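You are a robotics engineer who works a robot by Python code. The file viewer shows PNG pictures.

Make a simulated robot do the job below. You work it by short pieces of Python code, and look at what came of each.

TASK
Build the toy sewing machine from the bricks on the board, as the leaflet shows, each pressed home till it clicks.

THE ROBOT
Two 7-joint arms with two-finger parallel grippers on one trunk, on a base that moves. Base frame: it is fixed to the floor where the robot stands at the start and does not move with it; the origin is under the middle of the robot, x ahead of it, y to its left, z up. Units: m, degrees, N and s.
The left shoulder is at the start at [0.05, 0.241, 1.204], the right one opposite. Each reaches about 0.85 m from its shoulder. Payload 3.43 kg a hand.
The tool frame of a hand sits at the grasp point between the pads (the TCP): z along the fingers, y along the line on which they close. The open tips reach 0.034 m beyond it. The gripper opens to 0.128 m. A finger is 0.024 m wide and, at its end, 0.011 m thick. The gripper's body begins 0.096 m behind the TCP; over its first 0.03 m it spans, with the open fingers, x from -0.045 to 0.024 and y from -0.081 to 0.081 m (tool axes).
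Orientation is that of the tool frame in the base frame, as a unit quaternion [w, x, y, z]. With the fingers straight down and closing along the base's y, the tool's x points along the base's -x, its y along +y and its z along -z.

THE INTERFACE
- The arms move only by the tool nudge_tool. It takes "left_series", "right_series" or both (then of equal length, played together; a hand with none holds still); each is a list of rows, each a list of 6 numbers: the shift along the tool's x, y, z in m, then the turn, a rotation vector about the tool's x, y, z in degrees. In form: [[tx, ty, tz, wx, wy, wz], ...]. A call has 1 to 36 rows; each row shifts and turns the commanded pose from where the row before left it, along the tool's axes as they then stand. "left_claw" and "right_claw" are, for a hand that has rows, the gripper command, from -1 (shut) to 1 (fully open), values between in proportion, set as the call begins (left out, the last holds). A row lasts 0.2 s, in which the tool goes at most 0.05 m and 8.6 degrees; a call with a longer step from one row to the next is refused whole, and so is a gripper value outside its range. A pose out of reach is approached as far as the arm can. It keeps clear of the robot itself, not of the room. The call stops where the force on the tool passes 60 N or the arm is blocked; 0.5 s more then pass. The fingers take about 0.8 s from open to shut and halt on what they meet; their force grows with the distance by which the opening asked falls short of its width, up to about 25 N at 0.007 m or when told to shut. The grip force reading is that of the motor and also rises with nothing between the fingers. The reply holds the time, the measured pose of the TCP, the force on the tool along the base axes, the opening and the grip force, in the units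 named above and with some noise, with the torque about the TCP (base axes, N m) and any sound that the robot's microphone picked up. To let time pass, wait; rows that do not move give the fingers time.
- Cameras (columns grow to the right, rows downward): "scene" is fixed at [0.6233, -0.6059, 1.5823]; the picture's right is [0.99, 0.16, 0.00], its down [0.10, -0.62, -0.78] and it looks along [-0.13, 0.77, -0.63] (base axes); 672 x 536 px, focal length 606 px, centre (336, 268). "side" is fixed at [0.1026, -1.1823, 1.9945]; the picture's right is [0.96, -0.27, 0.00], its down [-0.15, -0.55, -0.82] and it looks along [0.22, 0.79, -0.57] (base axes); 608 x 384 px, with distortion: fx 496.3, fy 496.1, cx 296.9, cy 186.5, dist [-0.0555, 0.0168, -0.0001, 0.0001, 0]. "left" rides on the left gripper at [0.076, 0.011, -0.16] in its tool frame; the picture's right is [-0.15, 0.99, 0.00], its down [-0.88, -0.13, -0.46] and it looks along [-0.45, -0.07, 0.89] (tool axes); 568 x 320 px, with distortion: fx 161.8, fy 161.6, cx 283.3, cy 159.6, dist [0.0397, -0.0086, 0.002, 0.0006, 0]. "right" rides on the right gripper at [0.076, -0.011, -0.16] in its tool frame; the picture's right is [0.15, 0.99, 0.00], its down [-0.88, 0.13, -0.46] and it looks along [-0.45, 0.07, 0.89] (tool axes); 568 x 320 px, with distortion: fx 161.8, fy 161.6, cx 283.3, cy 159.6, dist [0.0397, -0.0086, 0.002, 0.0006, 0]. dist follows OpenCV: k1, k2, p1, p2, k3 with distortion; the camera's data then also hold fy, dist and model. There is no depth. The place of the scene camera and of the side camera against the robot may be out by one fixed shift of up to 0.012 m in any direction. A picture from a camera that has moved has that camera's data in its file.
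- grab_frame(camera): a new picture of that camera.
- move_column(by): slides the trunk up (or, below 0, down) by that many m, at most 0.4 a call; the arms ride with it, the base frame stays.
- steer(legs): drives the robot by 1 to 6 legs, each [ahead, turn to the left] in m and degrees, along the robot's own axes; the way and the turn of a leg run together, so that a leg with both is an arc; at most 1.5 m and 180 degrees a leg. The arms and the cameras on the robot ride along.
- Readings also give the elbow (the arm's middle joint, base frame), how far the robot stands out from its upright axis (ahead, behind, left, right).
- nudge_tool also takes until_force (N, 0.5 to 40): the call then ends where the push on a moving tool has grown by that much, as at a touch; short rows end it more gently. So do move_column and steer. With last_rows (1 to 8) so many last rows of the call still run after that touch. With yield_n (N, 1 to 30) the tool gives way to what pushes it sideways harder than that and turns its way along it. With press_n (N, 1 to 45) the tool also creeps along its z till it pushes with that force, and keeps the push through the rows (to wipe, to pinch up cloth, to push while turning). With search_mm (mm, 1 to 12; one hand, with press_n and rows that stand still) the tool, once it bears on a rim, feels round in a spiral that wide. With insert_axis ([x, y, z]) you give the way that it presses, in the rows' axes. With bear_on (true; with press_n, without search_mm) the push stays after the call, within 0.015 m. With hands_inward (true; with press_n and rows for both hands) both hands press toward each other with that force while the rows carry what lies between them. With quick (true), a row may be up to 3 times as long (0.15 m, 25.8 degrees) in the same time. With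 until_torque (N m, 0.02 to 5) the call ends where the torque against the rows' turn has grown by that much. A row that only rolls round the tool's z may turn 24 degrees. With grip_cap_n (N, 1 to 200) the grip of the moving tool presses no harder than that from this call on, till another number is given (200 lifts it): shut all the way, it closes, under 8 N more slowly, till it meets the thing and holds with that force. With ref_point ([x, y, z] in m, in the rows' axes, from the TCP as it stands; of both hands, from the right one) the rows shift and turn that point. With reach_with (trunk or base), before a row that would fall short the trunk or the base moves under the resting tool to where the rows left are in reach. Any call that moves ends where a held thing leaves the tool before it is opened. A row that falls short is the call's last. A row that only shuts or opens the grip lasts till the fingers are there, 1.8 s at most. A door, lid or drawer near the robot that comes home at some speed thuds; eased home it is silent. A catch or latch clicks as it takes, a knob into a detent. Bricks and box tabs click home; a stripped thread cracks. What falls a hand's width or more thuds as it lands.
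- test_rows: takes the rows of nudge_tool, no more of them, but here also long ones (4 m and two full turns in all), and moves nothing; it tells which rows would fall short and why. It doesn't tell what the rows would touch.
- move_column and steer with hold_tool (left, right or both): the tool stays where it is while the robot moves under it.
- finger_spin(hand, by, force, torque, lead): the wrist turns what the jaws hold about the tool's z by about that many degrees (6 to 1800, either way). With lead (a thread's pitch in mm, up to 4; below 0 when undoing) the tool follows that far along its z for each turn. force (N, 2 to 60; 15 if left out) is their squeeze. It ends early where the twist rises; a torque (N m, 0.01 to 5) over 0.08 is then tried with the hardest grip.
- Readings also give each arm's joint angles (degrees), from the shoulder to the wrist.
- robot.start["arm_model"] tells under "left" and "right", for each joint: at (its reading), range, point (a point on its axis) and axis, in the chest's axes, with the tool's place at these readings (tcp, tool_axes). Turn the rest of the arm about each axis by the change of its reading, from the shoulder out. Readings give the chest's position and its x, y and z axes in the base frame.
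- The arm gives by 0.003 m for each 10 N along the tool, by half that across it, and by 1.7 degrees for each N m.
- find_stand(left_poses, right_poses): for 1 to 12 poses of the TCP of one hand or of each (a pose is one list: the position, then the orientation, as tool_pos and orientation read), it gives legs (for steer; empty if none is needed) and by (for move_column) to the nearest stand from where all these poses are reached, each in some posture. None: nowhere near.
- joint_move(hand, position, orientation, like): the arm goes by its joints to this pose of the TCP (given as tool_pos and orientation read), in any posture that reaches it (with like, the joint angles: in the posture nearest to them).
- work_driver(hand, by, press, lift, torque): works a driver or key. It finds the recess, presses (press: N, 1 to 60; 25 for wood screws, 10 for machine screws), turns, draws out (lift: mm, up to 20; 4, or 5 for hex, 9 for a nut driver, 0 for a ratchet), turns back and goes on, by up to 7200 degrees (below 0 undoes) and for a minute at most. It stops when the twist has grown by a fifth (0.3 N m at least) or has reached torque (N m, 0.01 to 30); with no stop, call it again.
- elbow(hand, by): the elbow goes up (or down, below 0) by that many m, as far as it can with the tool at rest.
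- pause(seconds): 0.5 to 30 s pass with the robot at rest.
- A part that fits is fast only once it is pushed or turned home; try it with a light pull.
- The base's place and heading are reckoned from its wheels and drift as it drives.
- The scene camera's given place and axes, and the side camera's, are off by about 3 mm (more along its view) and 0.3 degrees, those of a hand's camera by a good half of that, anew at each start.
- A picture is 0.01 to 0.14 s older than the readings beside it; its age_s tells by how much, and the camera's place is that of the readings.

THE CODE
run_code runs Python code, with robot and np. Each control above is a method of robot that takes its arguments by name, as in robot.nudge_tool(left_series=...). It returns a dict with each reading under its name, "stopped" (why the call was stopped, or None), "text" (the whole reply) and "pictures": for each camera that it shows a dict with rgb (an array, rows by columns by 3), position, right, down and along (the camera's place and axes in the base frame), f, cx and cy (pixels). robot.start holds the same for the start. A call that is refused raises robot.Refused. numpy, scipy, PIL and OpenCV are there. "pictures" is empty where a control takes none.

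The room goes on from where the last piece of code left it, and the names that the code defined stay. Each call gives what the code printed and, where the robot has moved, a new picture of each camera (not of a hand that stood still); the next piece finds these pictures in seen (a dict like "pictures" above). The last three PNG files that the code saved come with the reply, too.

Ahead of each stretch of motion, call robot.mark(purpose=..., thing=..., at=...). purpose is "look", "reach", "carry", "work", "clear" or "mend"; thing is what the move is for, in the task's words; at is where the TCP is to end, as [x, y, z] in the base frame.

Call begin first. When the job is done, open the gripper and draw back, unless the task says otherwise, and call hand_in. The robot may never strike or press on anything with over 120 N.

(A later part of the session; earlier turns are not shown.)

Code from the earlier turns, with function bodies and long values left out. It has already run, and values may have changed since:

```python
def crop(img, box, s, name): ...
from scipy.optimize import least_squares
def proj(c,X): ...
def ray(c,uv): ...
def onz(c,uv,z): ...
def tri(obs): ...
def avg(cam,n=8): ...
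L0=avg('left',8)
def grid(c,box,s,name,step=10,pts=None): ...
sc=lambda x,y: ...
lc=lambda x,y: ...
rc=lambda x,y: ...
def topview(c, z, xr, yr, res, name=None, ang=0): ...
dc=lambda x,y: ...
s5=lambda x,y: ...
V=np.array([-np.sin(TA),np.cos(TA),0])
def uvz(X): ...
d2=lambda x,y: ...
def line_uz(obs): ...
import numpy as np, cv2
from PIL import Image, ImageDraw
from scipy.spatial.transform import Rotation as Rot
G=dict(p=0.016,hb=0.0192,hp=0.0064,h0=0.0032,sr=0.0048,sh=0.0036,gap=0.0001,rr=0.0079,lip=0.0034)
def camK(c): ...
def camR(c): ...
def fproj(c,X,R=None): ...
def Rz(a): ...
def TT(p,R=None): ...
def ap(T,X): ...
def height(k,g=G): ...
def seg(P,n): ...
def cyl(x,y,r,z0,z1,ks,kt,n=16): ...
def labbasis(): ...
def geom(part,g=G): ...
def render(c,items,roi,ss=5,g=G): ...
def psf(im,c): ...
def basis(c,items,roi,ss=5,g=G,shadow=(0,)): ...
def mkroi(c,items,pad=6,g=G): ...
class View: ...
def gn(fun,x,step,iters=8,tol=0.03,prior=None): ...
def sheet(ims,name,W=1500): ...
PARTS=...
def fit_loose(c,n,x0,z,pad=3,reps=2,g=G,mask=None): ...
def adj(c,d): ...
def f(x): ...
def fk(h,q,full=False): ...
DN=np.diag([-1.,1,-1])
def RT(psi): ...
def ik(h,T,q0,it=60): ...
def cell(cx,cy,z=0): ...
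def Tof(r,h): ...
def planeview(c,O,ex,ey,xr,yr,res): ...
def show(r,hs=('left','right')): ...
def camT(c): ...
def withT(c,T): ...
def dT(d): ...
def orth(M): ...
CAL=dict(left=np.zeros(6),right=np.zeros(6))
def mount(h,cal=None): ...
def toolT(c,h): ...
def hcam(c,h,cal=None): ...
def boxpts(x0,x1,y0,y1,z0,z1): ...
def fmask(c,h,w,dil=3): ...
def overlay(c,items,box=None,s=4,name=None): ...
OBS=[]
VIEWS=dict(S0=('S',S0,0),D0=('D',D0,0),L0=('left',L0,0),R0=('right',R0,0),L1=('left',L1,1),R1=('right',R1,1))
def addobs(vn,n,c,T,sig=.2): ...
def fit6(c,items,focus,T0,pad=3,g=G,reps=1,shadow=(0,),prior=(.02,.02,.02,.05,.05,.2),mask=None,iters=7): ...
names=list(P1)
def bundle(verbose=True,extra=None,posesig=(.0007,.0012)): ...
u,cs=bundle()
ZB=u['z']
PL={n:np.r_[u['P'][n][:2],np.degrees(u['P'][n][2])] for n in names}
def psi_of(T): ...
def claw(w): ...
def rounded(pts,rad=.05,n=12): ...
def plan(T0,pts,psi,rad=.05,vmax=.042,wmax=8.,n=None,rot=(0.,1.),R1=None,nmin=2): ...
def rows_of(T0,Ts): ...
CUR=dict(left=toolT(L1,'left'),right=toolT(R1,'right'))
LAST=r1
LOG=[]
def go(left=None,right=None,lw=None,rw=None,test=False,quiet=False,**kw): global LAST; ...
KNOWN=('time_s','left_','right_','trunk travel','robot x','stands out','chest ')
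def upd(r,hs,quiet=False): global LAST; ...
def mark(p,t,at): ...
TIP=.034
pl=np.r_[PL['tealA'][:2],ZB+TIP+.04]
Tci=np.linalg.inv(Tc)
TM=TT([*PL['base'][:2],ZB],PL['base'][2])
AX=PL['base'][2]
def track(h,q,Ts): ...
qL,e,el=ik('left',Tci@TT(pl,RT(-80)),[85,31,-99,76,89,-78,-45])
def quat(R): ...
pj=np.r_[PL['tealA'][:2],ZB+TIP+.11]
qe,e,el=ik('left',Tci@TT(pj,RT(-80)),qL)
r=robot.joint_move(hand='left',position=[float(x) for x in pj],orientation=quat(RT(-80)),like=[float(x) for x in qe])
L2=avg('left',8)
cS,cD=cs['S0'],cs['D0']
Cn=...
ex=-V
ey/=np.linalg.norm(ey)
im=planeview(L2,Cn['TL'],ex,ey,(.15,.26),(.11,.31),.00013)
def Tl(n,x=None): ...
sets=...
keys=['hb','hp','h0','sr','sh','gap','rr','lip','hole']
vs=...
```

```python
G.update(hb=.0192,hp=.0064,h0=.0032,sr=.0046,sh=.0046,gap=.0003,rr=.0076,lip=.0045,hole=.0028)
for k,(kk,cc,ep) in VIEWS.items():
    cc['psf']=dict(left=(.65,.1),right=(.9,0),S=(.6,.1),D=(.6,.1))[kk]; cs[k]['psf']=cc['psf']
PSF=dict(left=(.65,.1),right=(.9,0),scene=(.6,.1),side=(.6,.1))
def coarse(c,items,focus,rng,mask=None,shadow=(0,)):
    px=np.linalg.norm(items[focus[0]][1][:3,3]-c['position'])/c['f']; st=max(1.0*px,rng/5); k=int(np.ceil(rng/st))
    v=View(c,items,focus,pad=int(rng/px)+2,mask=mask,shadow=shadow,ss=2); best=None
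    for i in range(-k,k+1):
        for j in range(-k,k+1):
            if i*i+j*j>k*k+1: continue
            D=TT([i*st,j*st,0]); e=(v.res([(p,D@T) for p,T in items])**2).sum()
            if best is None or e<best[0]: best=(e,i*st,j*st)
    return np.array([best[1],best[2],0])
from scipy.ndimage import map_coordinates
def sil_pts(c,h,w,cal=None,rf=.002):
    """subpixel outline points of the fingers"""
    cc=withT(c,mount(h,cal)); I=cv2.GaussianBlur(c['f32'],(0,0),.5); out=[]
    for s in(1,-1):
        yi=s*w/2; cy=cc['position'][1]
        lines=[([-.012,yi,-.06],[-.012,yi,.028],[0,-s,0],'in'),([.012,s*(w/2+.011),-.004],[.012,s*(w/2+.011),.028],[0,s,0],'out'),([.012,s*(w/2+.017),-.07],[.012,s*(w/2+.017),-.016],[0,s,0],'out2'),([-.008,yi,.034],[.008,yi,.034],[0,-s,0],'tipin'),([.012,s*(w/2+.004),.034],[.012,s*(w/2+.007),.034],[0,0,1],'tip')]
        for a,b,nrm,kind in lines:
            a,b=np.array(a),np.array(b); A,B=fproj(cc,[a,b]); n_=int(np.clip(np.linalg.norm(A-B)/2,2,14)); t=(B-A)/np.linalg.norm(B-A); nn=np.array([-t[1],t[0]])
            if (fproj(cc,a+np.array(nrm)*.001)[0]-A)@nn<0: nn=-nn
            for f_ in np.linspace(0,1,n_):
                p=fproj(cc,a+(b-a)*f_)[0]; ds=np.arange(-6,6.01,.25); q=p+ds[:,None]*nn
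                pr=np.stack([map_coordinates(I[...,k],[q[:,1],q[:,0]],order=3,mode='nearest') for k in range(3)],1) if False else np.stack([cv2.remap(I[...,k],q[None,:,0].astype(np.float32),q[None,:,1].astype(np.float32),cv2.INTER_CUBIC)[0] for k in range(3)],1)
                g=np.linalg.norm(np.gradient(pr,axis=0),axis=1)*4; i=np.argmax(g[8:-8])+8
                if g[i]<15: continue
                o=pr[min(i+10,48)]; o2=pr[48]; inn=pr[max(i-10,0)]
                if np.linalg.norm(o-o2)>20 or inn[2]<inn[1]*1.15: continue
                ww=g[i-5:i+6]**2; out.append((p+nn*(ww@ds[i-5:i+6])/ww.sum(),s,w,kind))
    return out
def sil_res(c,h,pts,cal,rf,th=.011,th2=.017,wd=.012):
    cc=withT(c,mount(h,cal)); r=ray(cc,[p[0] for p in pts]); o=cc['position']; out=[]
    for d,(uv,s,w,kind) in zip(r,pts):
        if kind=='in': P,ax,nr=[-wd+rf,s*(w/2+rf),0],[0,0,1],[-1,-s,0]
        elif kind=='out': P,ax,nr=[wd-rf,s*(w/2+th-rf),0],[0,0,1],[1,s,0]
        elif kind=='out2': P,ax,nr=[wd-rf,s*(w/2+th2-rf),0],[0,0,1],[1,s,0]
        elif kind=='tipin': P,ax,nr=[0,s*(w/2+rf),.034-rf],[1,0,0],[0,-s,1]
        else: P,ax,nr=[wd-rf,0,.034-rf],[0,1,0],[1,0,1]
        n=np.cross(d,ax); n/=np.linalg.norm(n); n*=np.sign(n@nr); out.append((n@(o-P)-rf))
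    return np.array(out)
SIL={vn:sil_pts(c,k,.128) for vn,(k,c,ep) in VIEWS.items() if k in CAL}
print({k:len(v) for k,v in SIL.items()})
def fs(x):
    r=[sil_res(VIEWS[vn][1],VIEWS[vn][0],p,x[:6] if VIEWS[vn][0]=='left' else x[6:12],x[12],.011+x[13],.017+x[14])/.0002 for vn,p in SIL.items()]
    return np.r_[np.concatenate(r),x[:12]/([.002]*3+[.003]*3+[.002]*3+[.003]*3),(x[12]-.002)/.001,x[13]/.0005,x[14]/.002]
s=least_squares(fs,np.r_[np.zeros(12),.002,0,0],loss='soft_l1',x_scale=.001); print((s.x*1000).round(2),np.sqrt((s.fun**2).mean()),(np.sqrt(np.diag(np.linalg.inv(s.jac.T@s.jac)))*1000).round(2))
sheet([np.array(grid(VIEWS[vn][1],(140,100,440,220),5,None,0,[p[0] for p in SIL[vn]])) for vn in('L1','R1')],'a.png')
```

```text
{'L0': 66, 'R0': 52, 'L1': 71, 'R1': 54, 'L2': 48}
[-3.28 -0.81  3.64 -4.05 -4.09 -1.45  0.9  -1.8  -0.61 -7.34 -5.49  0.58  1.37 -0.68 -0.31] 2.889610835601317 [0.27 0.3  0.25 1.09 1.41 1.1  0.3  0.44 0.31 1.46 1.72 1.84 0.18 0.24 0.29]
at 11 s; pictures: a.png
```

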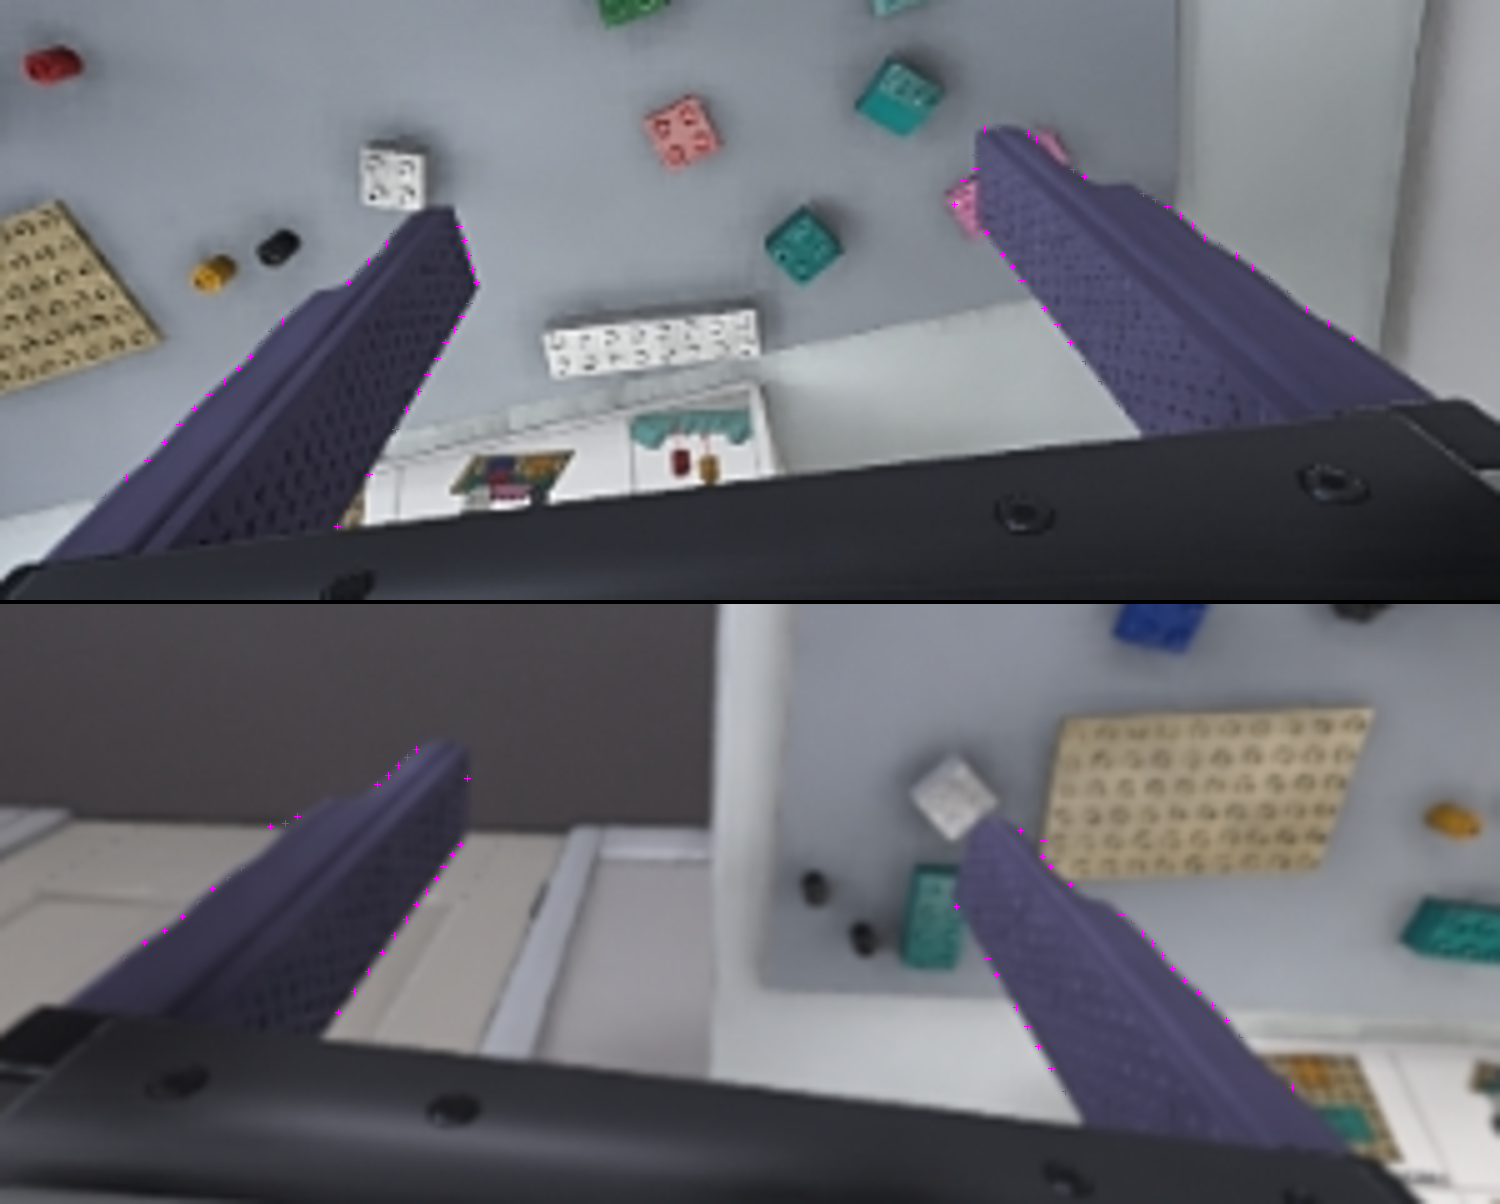

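```python
FX=s.x[12:].copy(); CAL['left']=s.x[:6].copy(); CAL['right']=s.x[6:12].copy()
SIL={vn:sil_pts(c,k,.128) for vn,(k,c,ep) in VIEWS.items() if k in CAL}
SILW={}
def extra(u): return np.concatenate([sil_res(VIEWS[vn][1],VIEWS[vn][0],p,u[VIEWS[vn][0]],FX[0],.011+FX[1],.017+FX[2])/.001 for vn,p in SIL.items() if len(p)])
VN=dict(S0=[n for n in names if n not in('k4',)]+['k4'],D0=['yellow','green','slB','slA','pink','k4','teal2','redp','k3','rr'],L0=['yellow','green','slB','slA','tealp','pink','k3','yr','rr','whiteB'],R0=['blue','black','rr','yr','k3','tealA','base'],
 L1=['yellow','green','slB','slA','tealp','redp','teal2','long','k3','yr','rr','black','blue','base','whiteA'],R1=['blue','black','rr','yr','k3','tealA','base','k1','k2','redp','teal2'],L2=['tealA','whiteB','slB','k3','yr'])
def observe(vn,ns,rng=.005,pic=3,verbose=True):
    c=cs[vn]; ims=[]; OBS[:]=[o for o in OBS if not(o[0]==vn and o[1] in ns)]
    for n in ns:
        x0=PL[n]+(coarse(c,[(PARTS[n],Tl(n))],[0],rng) if rng else 0)
        x,v,sd=fit_loose(c,n,x0,ZB); T=Tl(n,x)
        if n=='base': T,v,sd=fit6(c,[(PARTS[n],np.eye(4))],[0],T)
        addobs(vn,n,c,T,.2 if 'white' not in n and n!='long' else .3); ims.append(v.pic(pic))
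        if verbose: print(vn,n,((x-PL[n])*[1000,1000,1]).round(1),round(v.rms,1),end='; ')
    if verbose: print()
    return ims
def rebundle(**kw):
    global u,cs,ZB,PL,TM,AX
    u,cs=bundle(extra=extra,**kw); ZB=u['z']; PL={n:np.r_[u['P'][n][:2],np.degrees(u['P'][n][2])] for n in names}; CAL['left']=u['left'].copy(); CAL['right']=u['right'].copy()
    TM=TT([*PL['base'][:2],ZB],PL['base'][2]); AX=PL['base'][2]
cs['L2']=hcam(L2,'left')
for vn in VN: observe(vn,VN[vn],.007,verbose=False)
rebundle()
ims=[]
for vn in VN: ims+=observe(vn,VN[vn],0,2)
rebundle(); sheet(ims,'a.png')
```

```text
rms 0.88 max 5.7
z 806.5 +- 0.87
sc 1.29 +- 2.59
sh [-1.86 -5.11 -8.29] +- [3.86 3.43 3.97]
S [-2.26 -0.81 -0.14  0.47  2.14 -5.39] +- [3.48 3.2  3.53 1.28 1.86 1.89]
D [ 1.56 -0.7  -2.11  2.18  1.55  2.05] +- [3.7  3.42 4.   1.98 3.22 2.28]
left [-3.78 -0.84  3.13 -4.37 -0.25 -1.34] +- [0.26 0.36 0.56 1.47 1.64 1.5 ]
right [-0.07 -1.12 -1.51 -3.37  2.42  0.92] +- [0.32 0.31 0.84 1.36 2.01 1.41]
drift [ 2.81 -5.6   4.56] +- [1.11 1.14 1.83]
L0 [-0.56 -0.    0.54  0.94 -0.43 -1.08]
R0 [ 0.53  0.04  0.71  0.91  2.   -0.18]
L1 [-0.15  0.17 -0.48 -1.09  1.24 -0.64]
R1 [-0.26 -0.14 -1.26 -0.77 -0.41 -0.22]
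L2 [-0.02 -0.43  0.11 -0.06 -0.09  1.24]
S0 base [-0.1  0.9 -0.1] 11.4; S0 tealA [0. 0. 0.] 8.0; S0 tealB [0.1 0.1 0.5] 9.5; S0 blue [-0.  -0.2 -0.4] 6.6; S0 yellow [-0.1  0.2  0.7] 7.3; S0 redp [ 0.2 -0.3 -0.2] 7.3; S0 whiteA [ 0.7 -0.5 -0.6] 10.1; S0 whiteB [ 0.2 -0.5 -0.2] 11.6; S0 pink [0.  0.  0.3] 6.9; S0 k1 [-0.1 -0.3  0. ] 10.0; S0 k2 [ 0.1 -0.1  0. ] 6.4; S0 k3 [-0.1 -0.3 -0. ] 6.4; S0 black [0. 0. 0.] 6.7; S0 teal2 [ 0.4 -0.3 -1. ] 7.1; S0 long [0. 0. 0.] 13.0; S0 tealp [ 0.2 -0.2 -0. ] 5.6; S0 slA [0. 0. 0.] 5.0; S0 slB [-0.5  1.5  0.1] 7.1; S0 yr [ 0.1 -1.   0. ] 6.7; S0 rr [0. 0. 0.] 5.5; S0 green [ 0.  -0.  -0.3] 5.5; S0 k4 [ 0.  0. -0.] 7.4; 
D0 yellow [-0.6 -1.2 -4. ] 6.9; D0 green [-0.5 -0.4 -2.4] 7.1; D0 slB [-0.8  0.1  0.2] 7.3; D0 slA [0. 0. 0.] 5.5; D0 pink [-0.  -0.9  0.5] 10.7; D0 k4 [ 2.9  1.9 -0. ] 8.4; D0 teal2 [-0.3 -1.7  0.8] 5.7; D0 redp [-0.1 -1.1 -1.5] 6.2; D0 k3 [ 0.  0. -0.] 6.2; D0 rr [-1.1 -0.3  0. ] 4.5; 
L0 yellow [-0.2  0.2 -0.7] 9.2; L0 green [-0.1 -0.   0.4] 8.0; L0 slB [ 0.   0.  -0.4] 7.1; L0 slA [ 0.1  0.2 -0.9] 7.1; L0 tealp [0.3 0.3 0.2] 6.6; L0 pink [-0.1  0.1 -0.5] 8.5; L0 k3 [ 0.  0. -0.] 6.0; L0 yr [0. 0. 0.] 4.1; L0 rr [-0.5 -0.4  0. ] 4.2; L0 whiteB [-0.4 -0.1 -0.6] 12.6; 
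R0 blue [-1.7 -1.2 -1.4] 4.4; R0 black [-1.2 -1.5  0.5] 4.1; R0 rr [0. 0. 0.] 3.6; R0 yr [ 0.  -0.2  0. ] 3.4; R0 k3 [ 1.9  2.  -0. ] 3.7; R0 tealA [-2.  -1.7 -0.6] 5.8; R0 base [-0.7 -0.  -0.1] 6.1; 
L1 yellow [ 0.2 -0.3  0. ] 7.7; L1 green [0. 0. 0.] 6.8; L1 slB [ 0.1 -0.   0.2] 5.8; L1 slA [-0.1 -0.3 -2.1] 6.6; L1 tealp [0. 0. 0.] 6.9; L1 redp [0. 0. 0.] 8.4; L1 teal2 [0. 0. 0.] 7.5; L1 long [-0.3 -0.  -0.1] 13.2; L1 k3 [ 0.  0. -0.] 5.5; L1 yr [-0.6  0.5  0. ] 6.0; L1 rr [0.3 0.4 0. ] 6.3; L1 black [-0.5  1.3  0.4] 9.0; L1 blue [-0.3  2.7 -0.4] 8.8; L1 base [ 0.9 -3.4 -0. ] 10.5; L1 whiteA [-1.7  4.1 -1.6] 9.4; 
R1 blue [ 0.3 -0.1  0.4] 4.1; R1 black [ 0.  -0.1 -0.1] 3.6; R1 rr [0. 0. 0.] 3.4; R1 yr [ 0.5 -0.1  0. ] 2.9; R1 k3 [ 0.1  0.2 -0. ] 3.4; R1 tealA [-0.5 -0.9  0.2] 4.7; R1 base [ 0.   0.2 -0.1] 6.5; R1 k1 [0.2 0.2 0. ] 4.3; R1 k2 [0. 0. 0.] 2.4; R1 redp [ 0.2  0.5 -0.8] 4.8; R1 teal2 [-0.1 -0.3  0.8] 4.5; 
L2 tealA [ 0.2  0.6 -0.1] 7.0; L2 whiteB [ 0.  -0.   0.3] 10.7; L2 slB [-0.1 -0.  -0.3] 8.1; L2 k3 [-0.1 -0.2 -0. ] 4.4; L2 yr [ 0.1 -0.2  0. ] 4.6; 
rms 0.78 max 6.2
z 806.38 +- 0.85
sc 0.04 +- 2.55
sh [-1.98 -4.47 -7.92] +- [3.9  3.35 3.95]
S [-3.01 -1.12 -1.49  0.92  1.45 -5.7 ] +- [3.58 3.13 3.58 1.23 1.81 1.75]
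D [ 2.19 -0.24 -0.62  0.93  0.08  3.17] +- [3.78 3.3  3.68 1.86 3.04 2.13]
left [-3.76 -0.78  3.21 -4.07 -0.4  -1.26] +- [0.25 0.36 0.56 1.44 1.62 1.49]
right [ 0.11 -1.09 -1.61 -2.94  1.08  0.67] +- [0.29 0.31 0.82 1.36 1.82 1.38]
drift [ 3.17 -6.23  5.27] +- [1.05 1.1  1.67]
L0 [-0.49  0.1   0.47  0.59 -0.35 -0.56]
R0 [ 0.46 -0.06  0.31  1.27  1.38 -0.45]
L1 [-0.15  0.16 -0.28 -0.64  1.12 -0.67]
R1 [-0.07  0.   -0.75 -0.94 -0.42 -0.04]
L2 [-0.15 -0.22  0.09 -0.07 -0.12  0.64]
at 11 s; pictures: a.png
```

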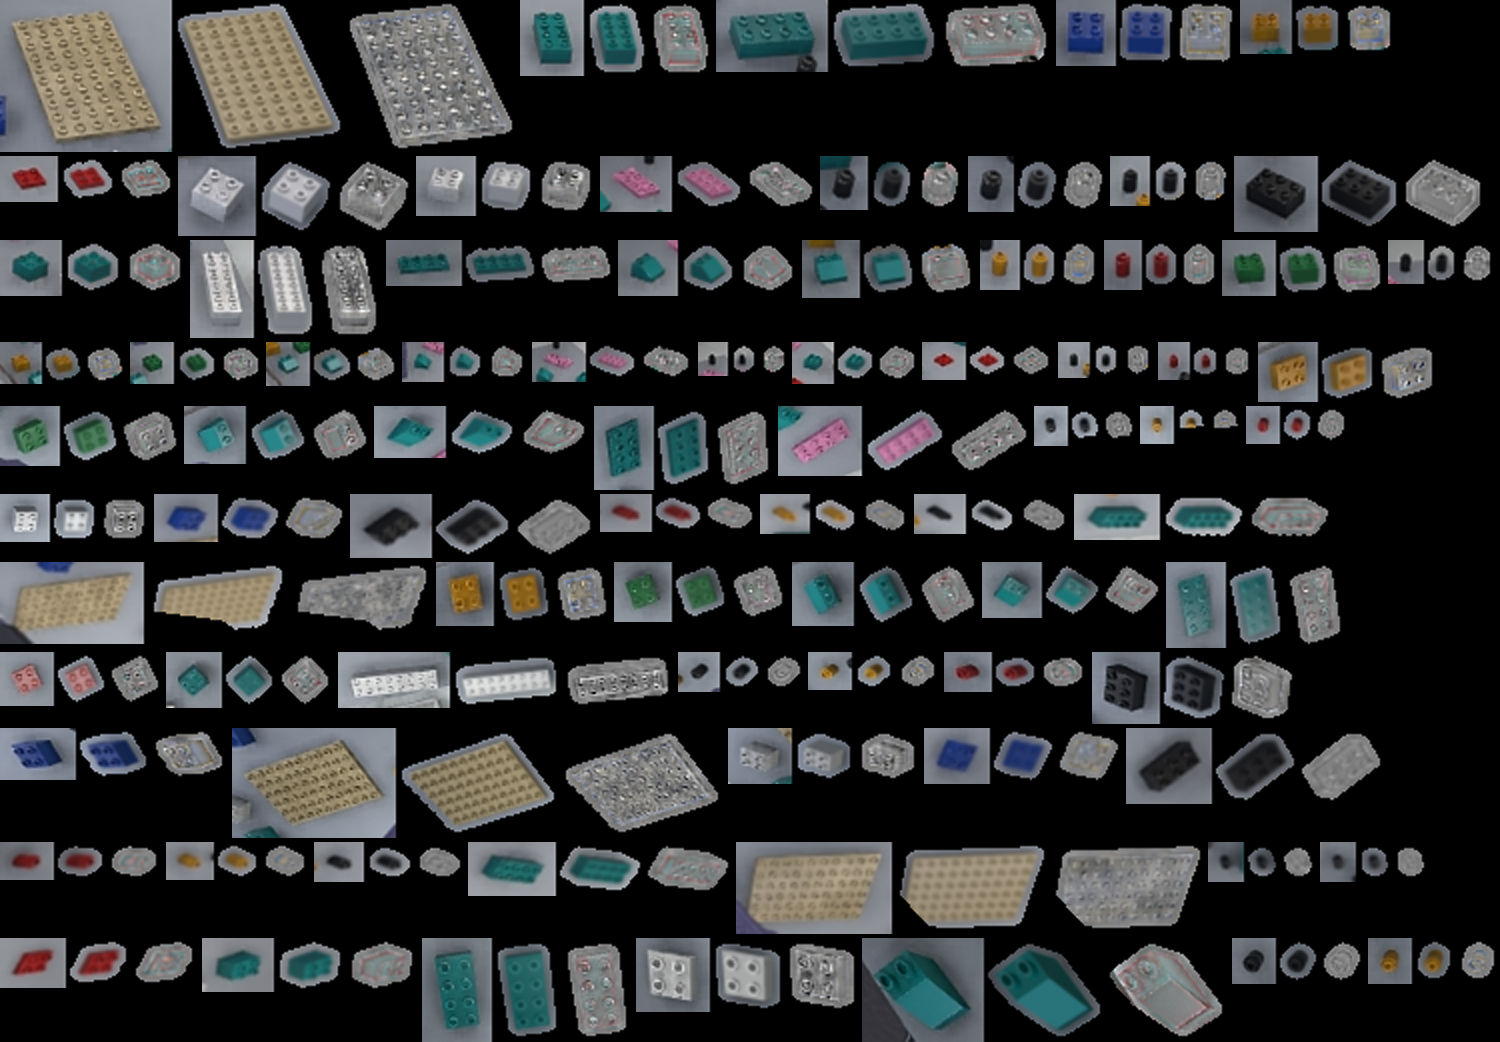

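```python
def gn(fun,x,step,iters=8,tol=0.05,prior=None):
    x=np.array(x,float); step=np.array(step,float); x00=x.copy(); Pm=np.zeros(len(x)) if prior is None else (step/np.array(prior))**2
    for it in range(iters):
        r=fun(x,True); J=np.stack([(fun(x+e,False)-fun(x-e,False))/2 for e in np.diag(step)],1); s2=(r@r)/len(r)*4
        A=J.T@J+np.diag(Pm*s2+1e-6); d=-np.linalg.solve(A,J.T@r+Pm*s2*(x-x00)/step); d*=min(1,4/np.abs(d).max()); a=1
        if np.abs(d).max()>.6:
            cost=lambda y,rr:rr@rr+s2*(Pm*((y-x00)/step)**2).sum()
            a=min((cost(x+a*d*step,fun(x+a*d*step,False)),a) for a in(.4,1,2))[1]
        x=x+a*d*step
        if np.abs(d).max()<tol: break
    fun(x,True); return x,np.sqrt(np.diag(np.linalg.inv(A))*s2)*step
for h0 in(.0032,.0048,.0064,.008):
    G['h0']=h0; print('h0',h0)
    for vn in('S0','L1','R1','R0'):
        x,v,sd=fit_loose(cs[vn],'base',PL['base'],ZB); print('  ',vn,((x-PL['base'])*[1e3,1e3,1]).round(1),round(v.rms,2),end='')
    print()
```

```text
h0 0.0032
   S0 [-0.1  0.8 -0.1] 11.58   L1 [ 0.9 -3.7 -0. ] 10.53   R1 [ 0.   0.2 -0.1] 6.63   R0 [0.3 0.7 0.2] 6.11
h0 0.0048
   S0 [-0.2 -1.  -0.1] 11.49   L1 [-0.  -2.2 -0. ] 10.4   R1 [-0.2 -1.1 -0. ] 6.53   R0 [-1.1 -2.1  0. ] 6.05
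h0 0.0064
   S0 [-0.2 -2.8 -0.1] 11.29   L1 [-0.8 -0.8 -0. ] 10.46   R1 [-0.3 -2.3 -0. ] 6.47   R0 [-1.6 -3.4  0.1] 5.97
h0 0.008
   S0 [-0.1  2.5 -0.1] 15.99   L1 [-1.6  0.6  0. ] 10.86   R1 [-0.5 -3.4 -0. ] 6.44   R0 [-2.4 -5.1 -0. ] 6.18
at 11 s; pictures: none, as the robot has not moved
```

```python
G['h0']=.0064; PL['base'][1]-=.0025
for vn in VN: observe(vn,VN[vn],0,verbose=False)
rebundle()
def snap(h,n=4,w=None):
    c=avg(h,n); c['psf']=PSF[h]; CUR[h]=toolT(c,h); c['w']=LAST[h+'_gripper_width'] if w is None else w; c['mask']=fmask(c,h,c['w']); c['tool']=CUR[h].copy(); return c
x,v,sd=fit_loose(hcam(L2,'left'),'tealA',PL['tealA'],ZB); print(x,PL['tealA'])
pg=np.r_[x[:2],ZB+TIP+.008]
mark('reach','teal 2x4 brick',pg)
Ts=plan(CUR['left'],[pg+[0,0,.05],pg],x[2],vmax=.022); print(len(Ts))
r=go(Ts,lw=.046)
print(pg)
L3=snap('left'); overlay(hcam(L3,'left'),[(PARTS['tealA'],Tl('tealA',x))],(200,80,380,210),7,'a.png')
```

```text
rms 0.56 max 5.1
z 806.52 +- 0.83
sc -0.87 +- 2.15
sh [-2.72 -2.65 -7.94] +- [3.96 3.4  3.97]
S [-3.4  -2.18 -1.86  0.64  0.59 -6.32] +- [3.68 3.21 3.64 1.19 1.75 1.7 ]
D [ 2.24  1.24 -0.29 -0.34 -1.53  3.22] +- [3.81 3.37 3.67 1.85 3.04 2.09]
left [-3.51 -0.29  3.49 -1.82 -2.35 -0.28] +- [0.25 0.32 0.55 1.25 1.61 1.43]
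right [ 0.48 -1.08 -1.43 -2.66 -1.68  0.43] +- [0.29 0.31 0.81 1.38 1.79 1.37]
drift [ 3.45 -5.99  5.77] +- [1.   1.08 1.61]
L0 [-0.36  0.03  0.39  0.43 -0.14 -0.32]
R0 [ 0.33 -0.01  0.11  1.62  0.18 -0.55]
L1 [ 0.03  0.32 -0.37  0.23  0.45 -0.7 ]
R1 [ 0.15  0.07 -0.44 -1.07 -0.08 -0.05]
L2 [-0.4   0.18  0.22 -0.28 -0.26  0.39]
[  0.66295008   0.4302964  -80.13459879] [  0.66299336   0.42969709 -80.13655484]
8
t 13.0 stopped None
left [0.6629 0.4284 0.8492] [  0.07  -0.09 -80.27] F [0.3, 0.4, 0.3] M [0.0, 0.01, -0.02] w 0.0456 0.1 q [78.9, 26.4, -95.2, 80.3, 81.7, -78.3, -34.9]
 cam-tool left [0.6598 0.43   0.9525] [ -0.05   0.14 -79.76]
 >> ["left joints allow a turn about the tool's z of: [130.0, -210.0]"]
[0.66295008 0.4302964  0.84851539]
at 13 s; pictures: scene, left, side, a.png
```

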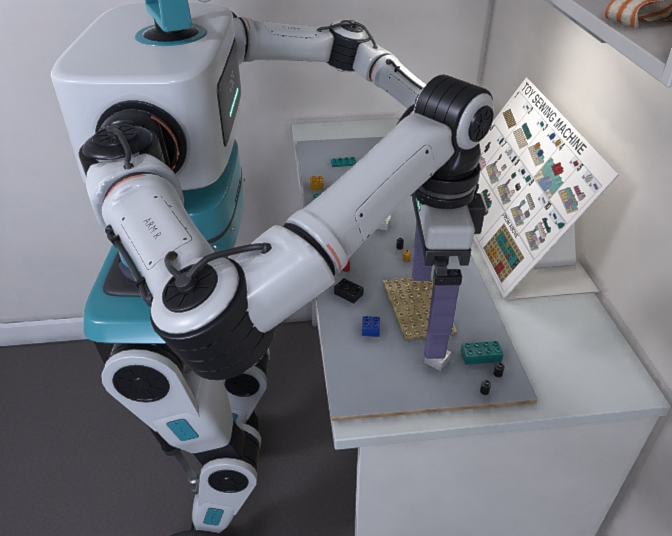

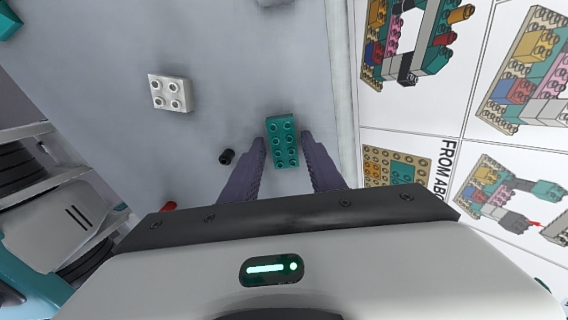

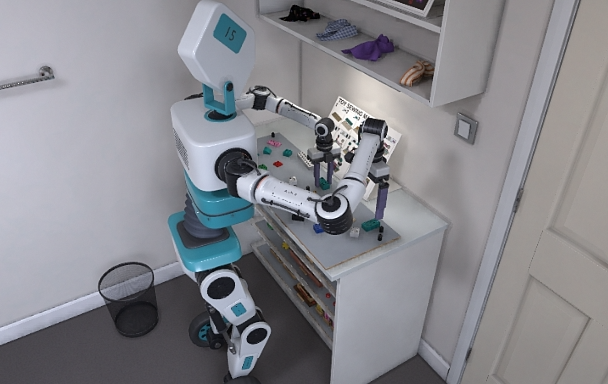

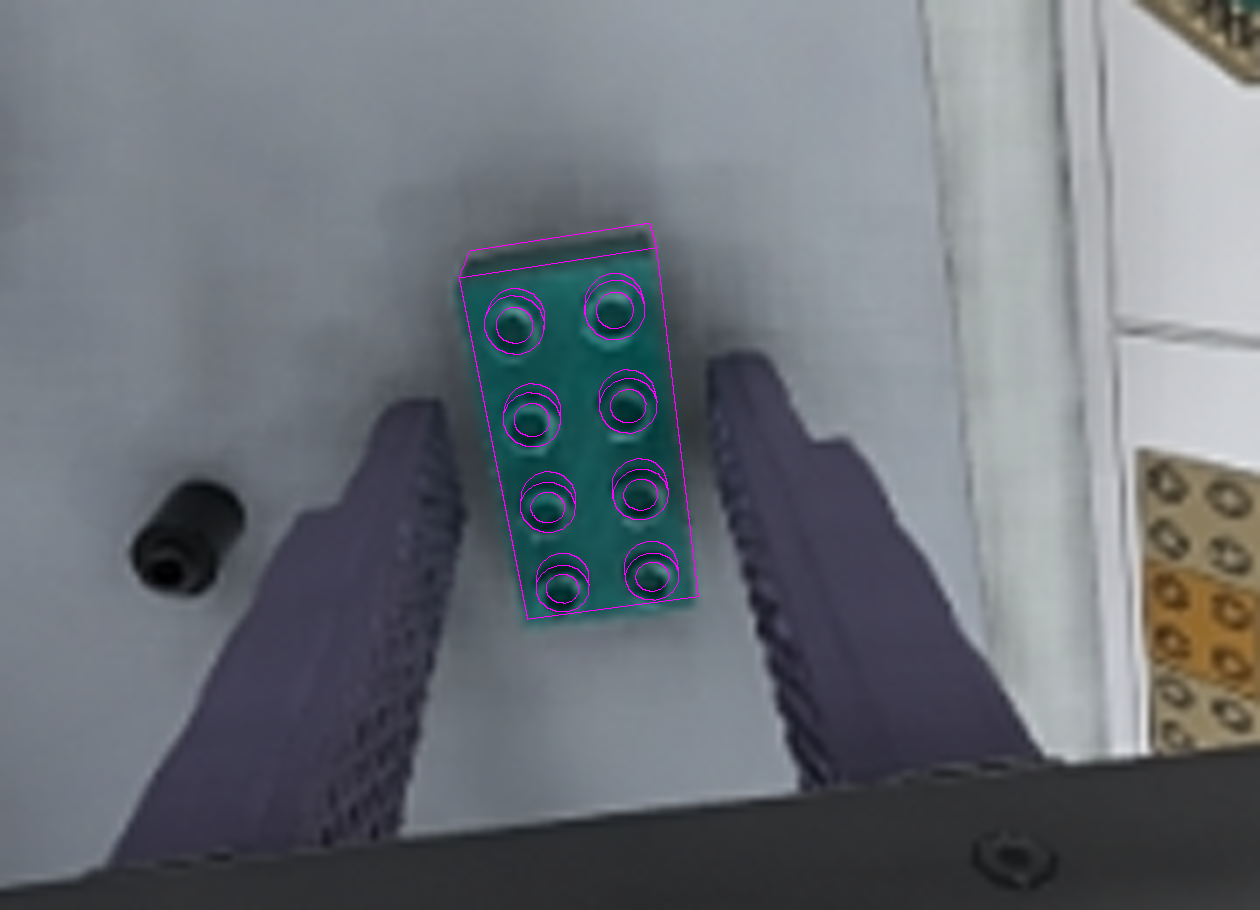

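```python
def eul(T): return Rot.from_matrix(T[:3,:3]@DN).as_euler('xyz',degrees=True)
print('cam-tool',CUR['left'][:3,3].round(4),eul(CUR['left']).round(2))
def upd(r,hs,quiet=False):
    global LAST
    LAST=r
    for h in hs: CUR[h]=toolT(robot.grab_frame(camera=h)['pictures'][h],h)
    LOG.append({k:v for k,v in r.items() if k!='pictures'}); LOG[-1]['cur']={h:CUR[h].copy() for h in CUR}
    if not quiet:
        show(r,hs)
        for h in hs: print(' cam-tool',h,CUR[h][:3,3].round(4),eul(CUR[h]).round(2))
    ex=[l for l in r['text'].split('\n') if not l.startswith(KNOWN) and 'joints allow' not in l]
    if ex: print(' >>',ex)
VIEWS['L3']=('left',L3,1); cs['L3']=hcam(L3,'left'); VN['L3']=['tealA','whiteB','k3']; SIL['L3']=sil_pts(L3,'left',.046)
ims=observe('L3',VN['L3'],0,5); rebundle(); print(PL['tealA'])
def grip(h,w=0.,n=1,**kw):
    r=robot.nudge_tool(**{h+'_series':[[0.]*6]*n,h+'_claw':claw(w)},**kw); upd(r,[h]); return r
r=grip('left')
L4=snap('left',w=.032)
c=withT(L4,mount('left')); Tb=np.linalg.inv(CUR['left'])@Tl('tealA'); print(Tb.round(4))
Tb1,v,sd=fit6(c,[(PARTS['tealA'],np.eye(4))],[0],Tb,reps=2); print(Tb1.round(4),sd); ims.append(v.pic(5))
sheet(ims,'a.png'); overlay(c,[(PARTS['tealA'],Tb1)],(230,100,340,190),10,'b.png')
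```

```text
cam-tool [0.662  0.4282 0.8497] [  0.15  -0.04 -80.27]
L3 tealA [-0.6 -1.   0.2] 9.3; L3 whiteB [-1.5 -0.8 -0.3] 12.6; L3 k3 [-1.2 -1.6 -0. ] 5.7; 
rms 0.54 max 5.1
z 807.02 +- 0.77
sc -1.42 +- 2.12
sh [-2.73 -2.14 -7.91] +- [3.97 3.38 3.96]
S [-3.53 -2.23 -1.83  0.61  0.61 -6.3 ] +- [3.71 3.21 3.64 1.19 1.73 1.68]
D [ 2.34  1.44 -0.32 -0.39 -1.46  3.16] +- [3.83 3.39 3.67 1.85 3.05 2.08]
left [-3.47 -0.26  3.58 -1.6  -2.57 -0.17] +- [0.24 0.27 0.55 1.18 1.57 1.35]
right [ 0.46 -1.1  -1.55 -2.81 -1.56  0.38] +- [0.29 0.31 0.8  1.36 1.75 1.35]
drift [ 3.4  -6.03  5.73] +- [0.99 1.07 1.6 ]
L0 [-0.34 -0.04  0.23  0.35 -0.18 -0.29]
R0 [ 0.31  0.05  0.07  1.49  0.14 -0.55]
L1 [ 0.16  0.05 -0.47  0.43  0.59 -0.7 ]
R1 [ 0.25  0.13 -0.49 -1.03 -0.01 -0.07]
L2 [-0.6  -0.06 -0.07 -0.09 -0.29  0.3 ]
L3 [ 0.37  0.5   0.69 -0.23 -0.    0.2 ]
[  0.66278083   0.42955141 -80.07614245]
t 14.1 stopped None
left [0.6627 0.4285 0.849 ] [  0.25   0.06 -80.51] F [0.4, 0.7, -0.1] M [0.03, 0.0, 0.03] w 0.0306 25.2 q [78.9, 26.4, -95.2, 80.4, 81.6, -78.4, -34.9]
 cam-tool left [0.6618 0.4283 0.8496] [  0.18  -0.02 -80.31]
[[-1.      0.004  -0.0003  0.0011]
 [ 0.004   1.      0.0031  0.0011]
 [ 0.0003  0.0031 -1.      0.0426]
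 [ 0.      0.      0.      1.    ]]
[[-0.9999 -0.0054 -0.0118  0.0006]
 [-0.0055  0.9999  0.0135 -0.0002]
 [ 0.0118  0.0136 -0.9998  0.0412]
 [ 0.      0.      0.      1.    ]] [0.0001877  0.0001584  0.00030719 0.00844019 0.0049392  0.00223743]
at 14 s; pictures: scene, left, side, a.png, b.png
```

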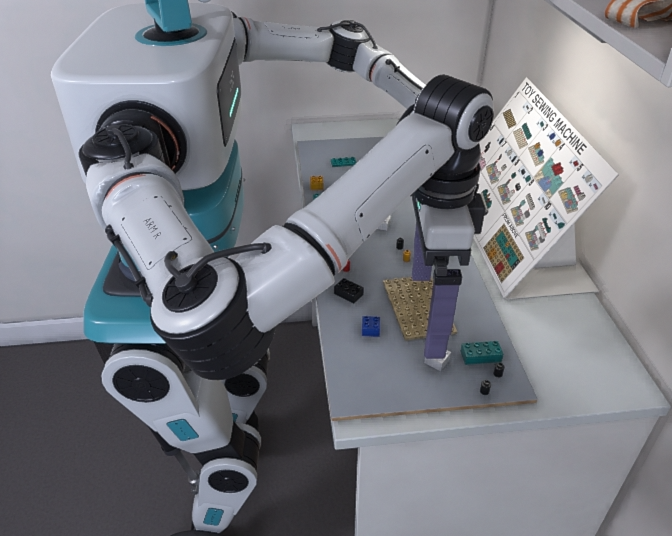

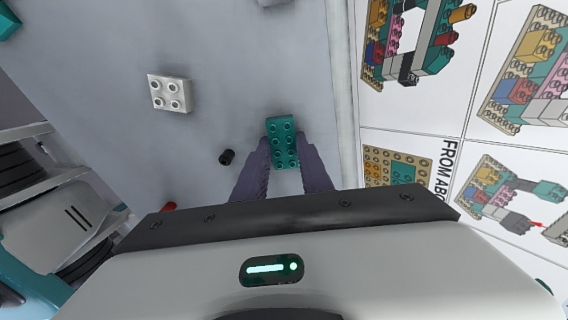

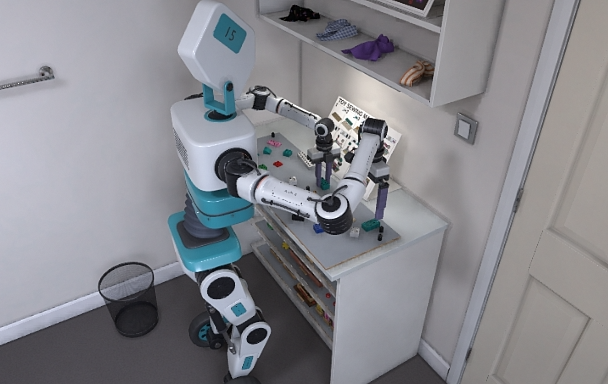

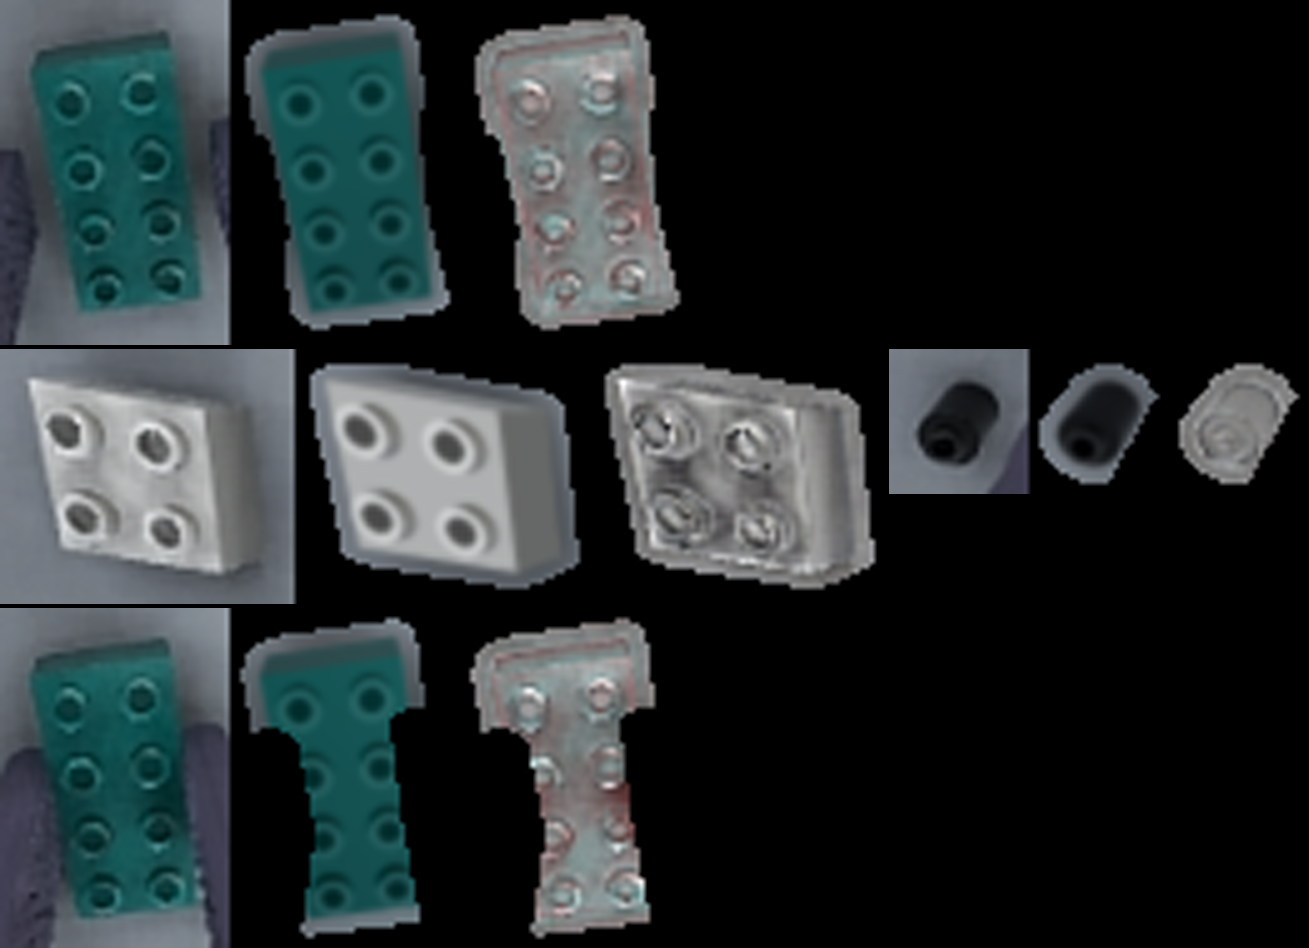

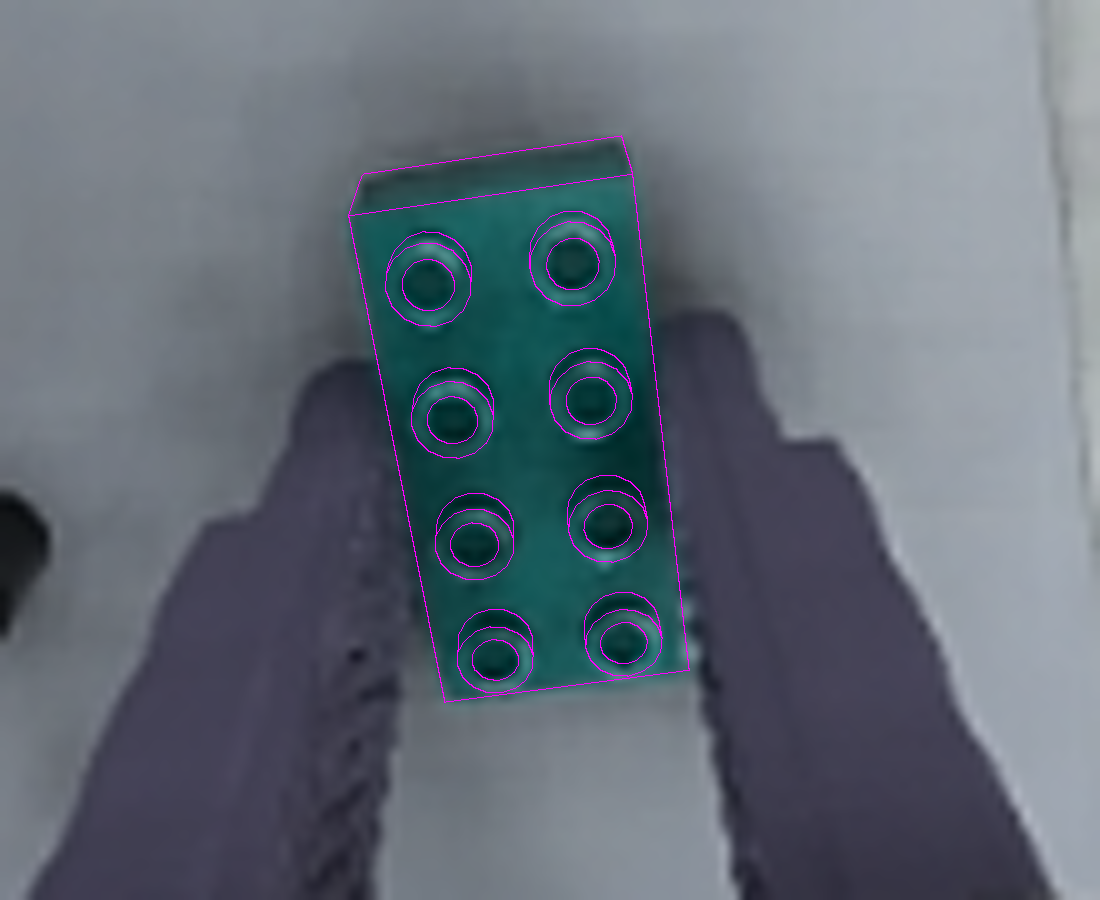

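```python
HB,HP,H0,SH=.0192,.0064,.0064,.0046
TG=dict(base=(5,3,-H0,0),tealA=(3,4,0,0),tealB=(7,4,0,0),blue=(7,1,0,0),yellow=(3,1,0,0),redp=(7,1,HB,0),whiteA=(8,4,HB,0),pink=(5,4,HB,0),
 k3=(2.5,3.5,HB,0),k1=(1.5,4.5,HB,0),k2=(2.5,3.5,2*HB,0),k4=(1.5,4.5,2*HB,0),whiteB=(8,4,2*HB,0),black=(8.5,4,3*HB,0),teal2=(2,4,3*HB,0),long=(5,4,4*HB,0),
 tealp=(5,4,5*HB,0),slB=(8,4,5*HB,0),slA=(2,4,5*HB,180),yr=(4.5,4.5,5*HB+HP,0),rr=(6.5,3.5,5*HB+HP,0))
def Tm(n): cx,cy,z,a=TG[n]; return TT([(cx-5)*.016,(cy-3)*.016,H0+z],a)
BUILT=['base']; HELD={}
def yaw(T): return np.degrees(np.arctan2(T[1,0],T[0,0]))
def order(c,T,ns): return sorted(ns,key=lambda n:(round(TG[n][2],4),-np.linalg.norm((T@Tm(n))[:2,3]-c['position'][:2])))
def partmask(c,items,dil=2):
    m=(render(c,items,(0,0,568,320),1)>0).astype(np.uint8); return 1.-cv2.dilate(m,cv2.getStructuringElement(cv2.MORPH_ELLIPSE,(2*dil+1,)*2)).astype(np.float32)
def inhand(h,n,c,x0=None,dil=1):
    """pose of the held part in the tool frame while it still stands on the board"""
    c=dict(c); c['mask']=fmask(c,h,c['w'],0); cc=hcam(c,h); x,v,sd=fit_loose(cc,n,PL[n] if x0 is None else x0,ZB,pad=3)
    T=np.linalg.inv(c['tool'])@Tl(n,x); print('in hand',n,(T[:3,3]*1000).round(2),'yaw',round(x[2]-psi_of(c['tool']),2),'rms',round(v.rms,1)); return T,v
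def fit_model(h,c,T0=None,dof=(0,1,5),focus=None,rng=0,ns=None):
    T0=TM if T0 is None else T0; cc=hcam(c,h); ns=order(cc,T0,ns or BUILT); mask=None
    if h in HELD: mask=partmask(cc,[(PARTS[HELD[h][0]],c['tool']@HELD[h][1])])
    fo=[i for i,n in enumerate(ns) if focus is None or n in focus]
    if rng: T0=TT(coarse(cc,[(PARTS[n],T0@Tm(n)) for n in ns],fo,rng,mask))@T0
    st=np.array([.0004,.0004,.0006,.012,.008,.007])[list(dof)]
    for rep in range(2):
        def mk(x): d=np.zeros(6); d[list(dof)]=x; return [(PARTS[n],T0@dT(d)@Tm(n)) for n in ns]
        v=View(cc,mk(np.zeros(len(dof))),fo,pad=4,mask=mask,ss=4)
        x,sd=gn(lambda x,up:v.res(mk(x),upd=up),np.zeros(len(dof)),st,iters=5); d=np.zeros(6); d[list(dof)]=x; T0=T0@dT(d)
        if np.abs(x/st).max()<1: break
    D=np.linalg.inv(TM)@T0; print('model vs last',(D[:3,3]*1000).round(2),'yaw',round(yaw(D),2),'sd',(sd*1000).round(2),'rms',round(v.rms,1)); return T0,v
def tool_for(h,T,dz=0.):
    n,Th,a=HELD[h]; return TT([0,0,dz])@T@Tm(n)@TT([0,0,0],a)@np.linalg.inv(Th)
def carry(h,psi,lift=.035,gap=.006,rad=.04,other=None,ow=None,rot=(.1,.9),test=False,over=None):
    n,Th=HELD[h][:2]
    if PARTS[n][0]=='round': a=0; HELD[h]=(n,Th,0); a=psi-psi_of(tool_for(h,TM))
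    else:
        k=90 if PARTS[n][0]!='slope' and PARTS[n][1]==PARTS[n][2] else (360 if PARTS[n][0]=='slope' else 180)
        HELD[h]=(n,Th,0); a=round((psi-psi_of(tool_for(h,TM)))/k)*k
    HELD[h]=(n,Th,a); Tg=tool_for(h,TM,SH+gap); p0=CUR[h][:3,3]; p1=Tg[:3,3]; z1=p1[2]+(.02 if over is None else over); z0=p0[2]+lift
    ps=psi_of(Tg); ps+=round((psi-ps)/360)*360
    Ts=plan(CUR[h],[[p0[0],p0[1],z0],[p1[0],p1[1],z1],p1],ps,rad=rad,R1=Tg[:3,:3],rot=rot,vmax=.036)
    if not test: mark('carry',NAME[n],p1)
    o='right' if h=='left' else 'left'; kw={h:Ts}
    if other is not None: kw[o]=other; kw[o[0]+'w']=ow
    r=go(test=test,**kw); print('aim',p1.round(4),round(ps,2)); return r
NAME=dict(tealA='teal 2x4 brick',tealB='teal 2x4 brick',blue='blue 2x2 brick',yellow='yellow 2x2 brick',redp='red 2x2 plate',whiteA='white 2x2 brick',whiteB='white 2x2 brick',pink='pink 2x4 plate',k1='black round brick',k2='black round brick',k3='black round brick',k4='black round brick',black='black 2x3 brick',teal2='teal 2x2 brick',long='white 2x8 brick',tealp='teal 2x4 plate',slA='teal slope brick',slB='teal slope brick',yr='yellow round brick',rr='red round brick')
Th,v=inhand('left','tealA',L4); HELD['left']=('tealA',Th,0)
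carry('left',AX,lift=.045,test=True)
carry('left',AX,lift=.045)
L5=snap('left',w=.032)
T1,v=fit_model('left',L5,rng=.003); T2,v2=fit_model('left',L5,T1,dof=(0,1,2,5))
sheet([v.pic(4)],'a.png')
overlay(hcam(L5,'left'),[(PARTS['base'],T1),(PARTS['tealA'],L5['tool']@Th)],(200,80,370,210),8,'b.png')
print('to go in tool axes',((np.linalg.inv(CUR['left'])@tool_for('left',T1))[:3,3]*1000).round(2),psi_of(tool_for('left',T1))-psi_of(CUR['left']))
```

```text
in hand tealA [-0.06 -0.25 42.56] yaw -0.48 rms 12.0
9 rows: every row is in reach
aim [0.6443 0.2658 0.8666] -69.79
t 16.3 stopped None
left [0.6458 0.2665 0.8658] [ -0.03  -0.16 -69.73] F [-0.2, 0.2, -0.2] M [-0.02, -0.02, 0.02] w 0.0306 25.5 q [79.3, 5.3, -94.6, 75.0, 81.1, -81.6, -8.9]
 cam-tool left [0.6452 0.2665 0.8654] [ -0.1   -0.33 -69.71]
aim [0.6443 0.2658 0.8666] -69.79
model vs last [ 0.13 -0.34  0.  ] yaw 0.09 sd [0.03 0.04 0.67] rms 14.9
model vs last [ 0.14 -0.34 -0.01] yaw 0.1 sd [0.04 0.05 0.12 0.68] rms 14.9
to go in tool axes [-0.35 -1.46  9.38] 0.02135446853078804
at 16 s; pictures: scene, left, side, a.png, b.png
```

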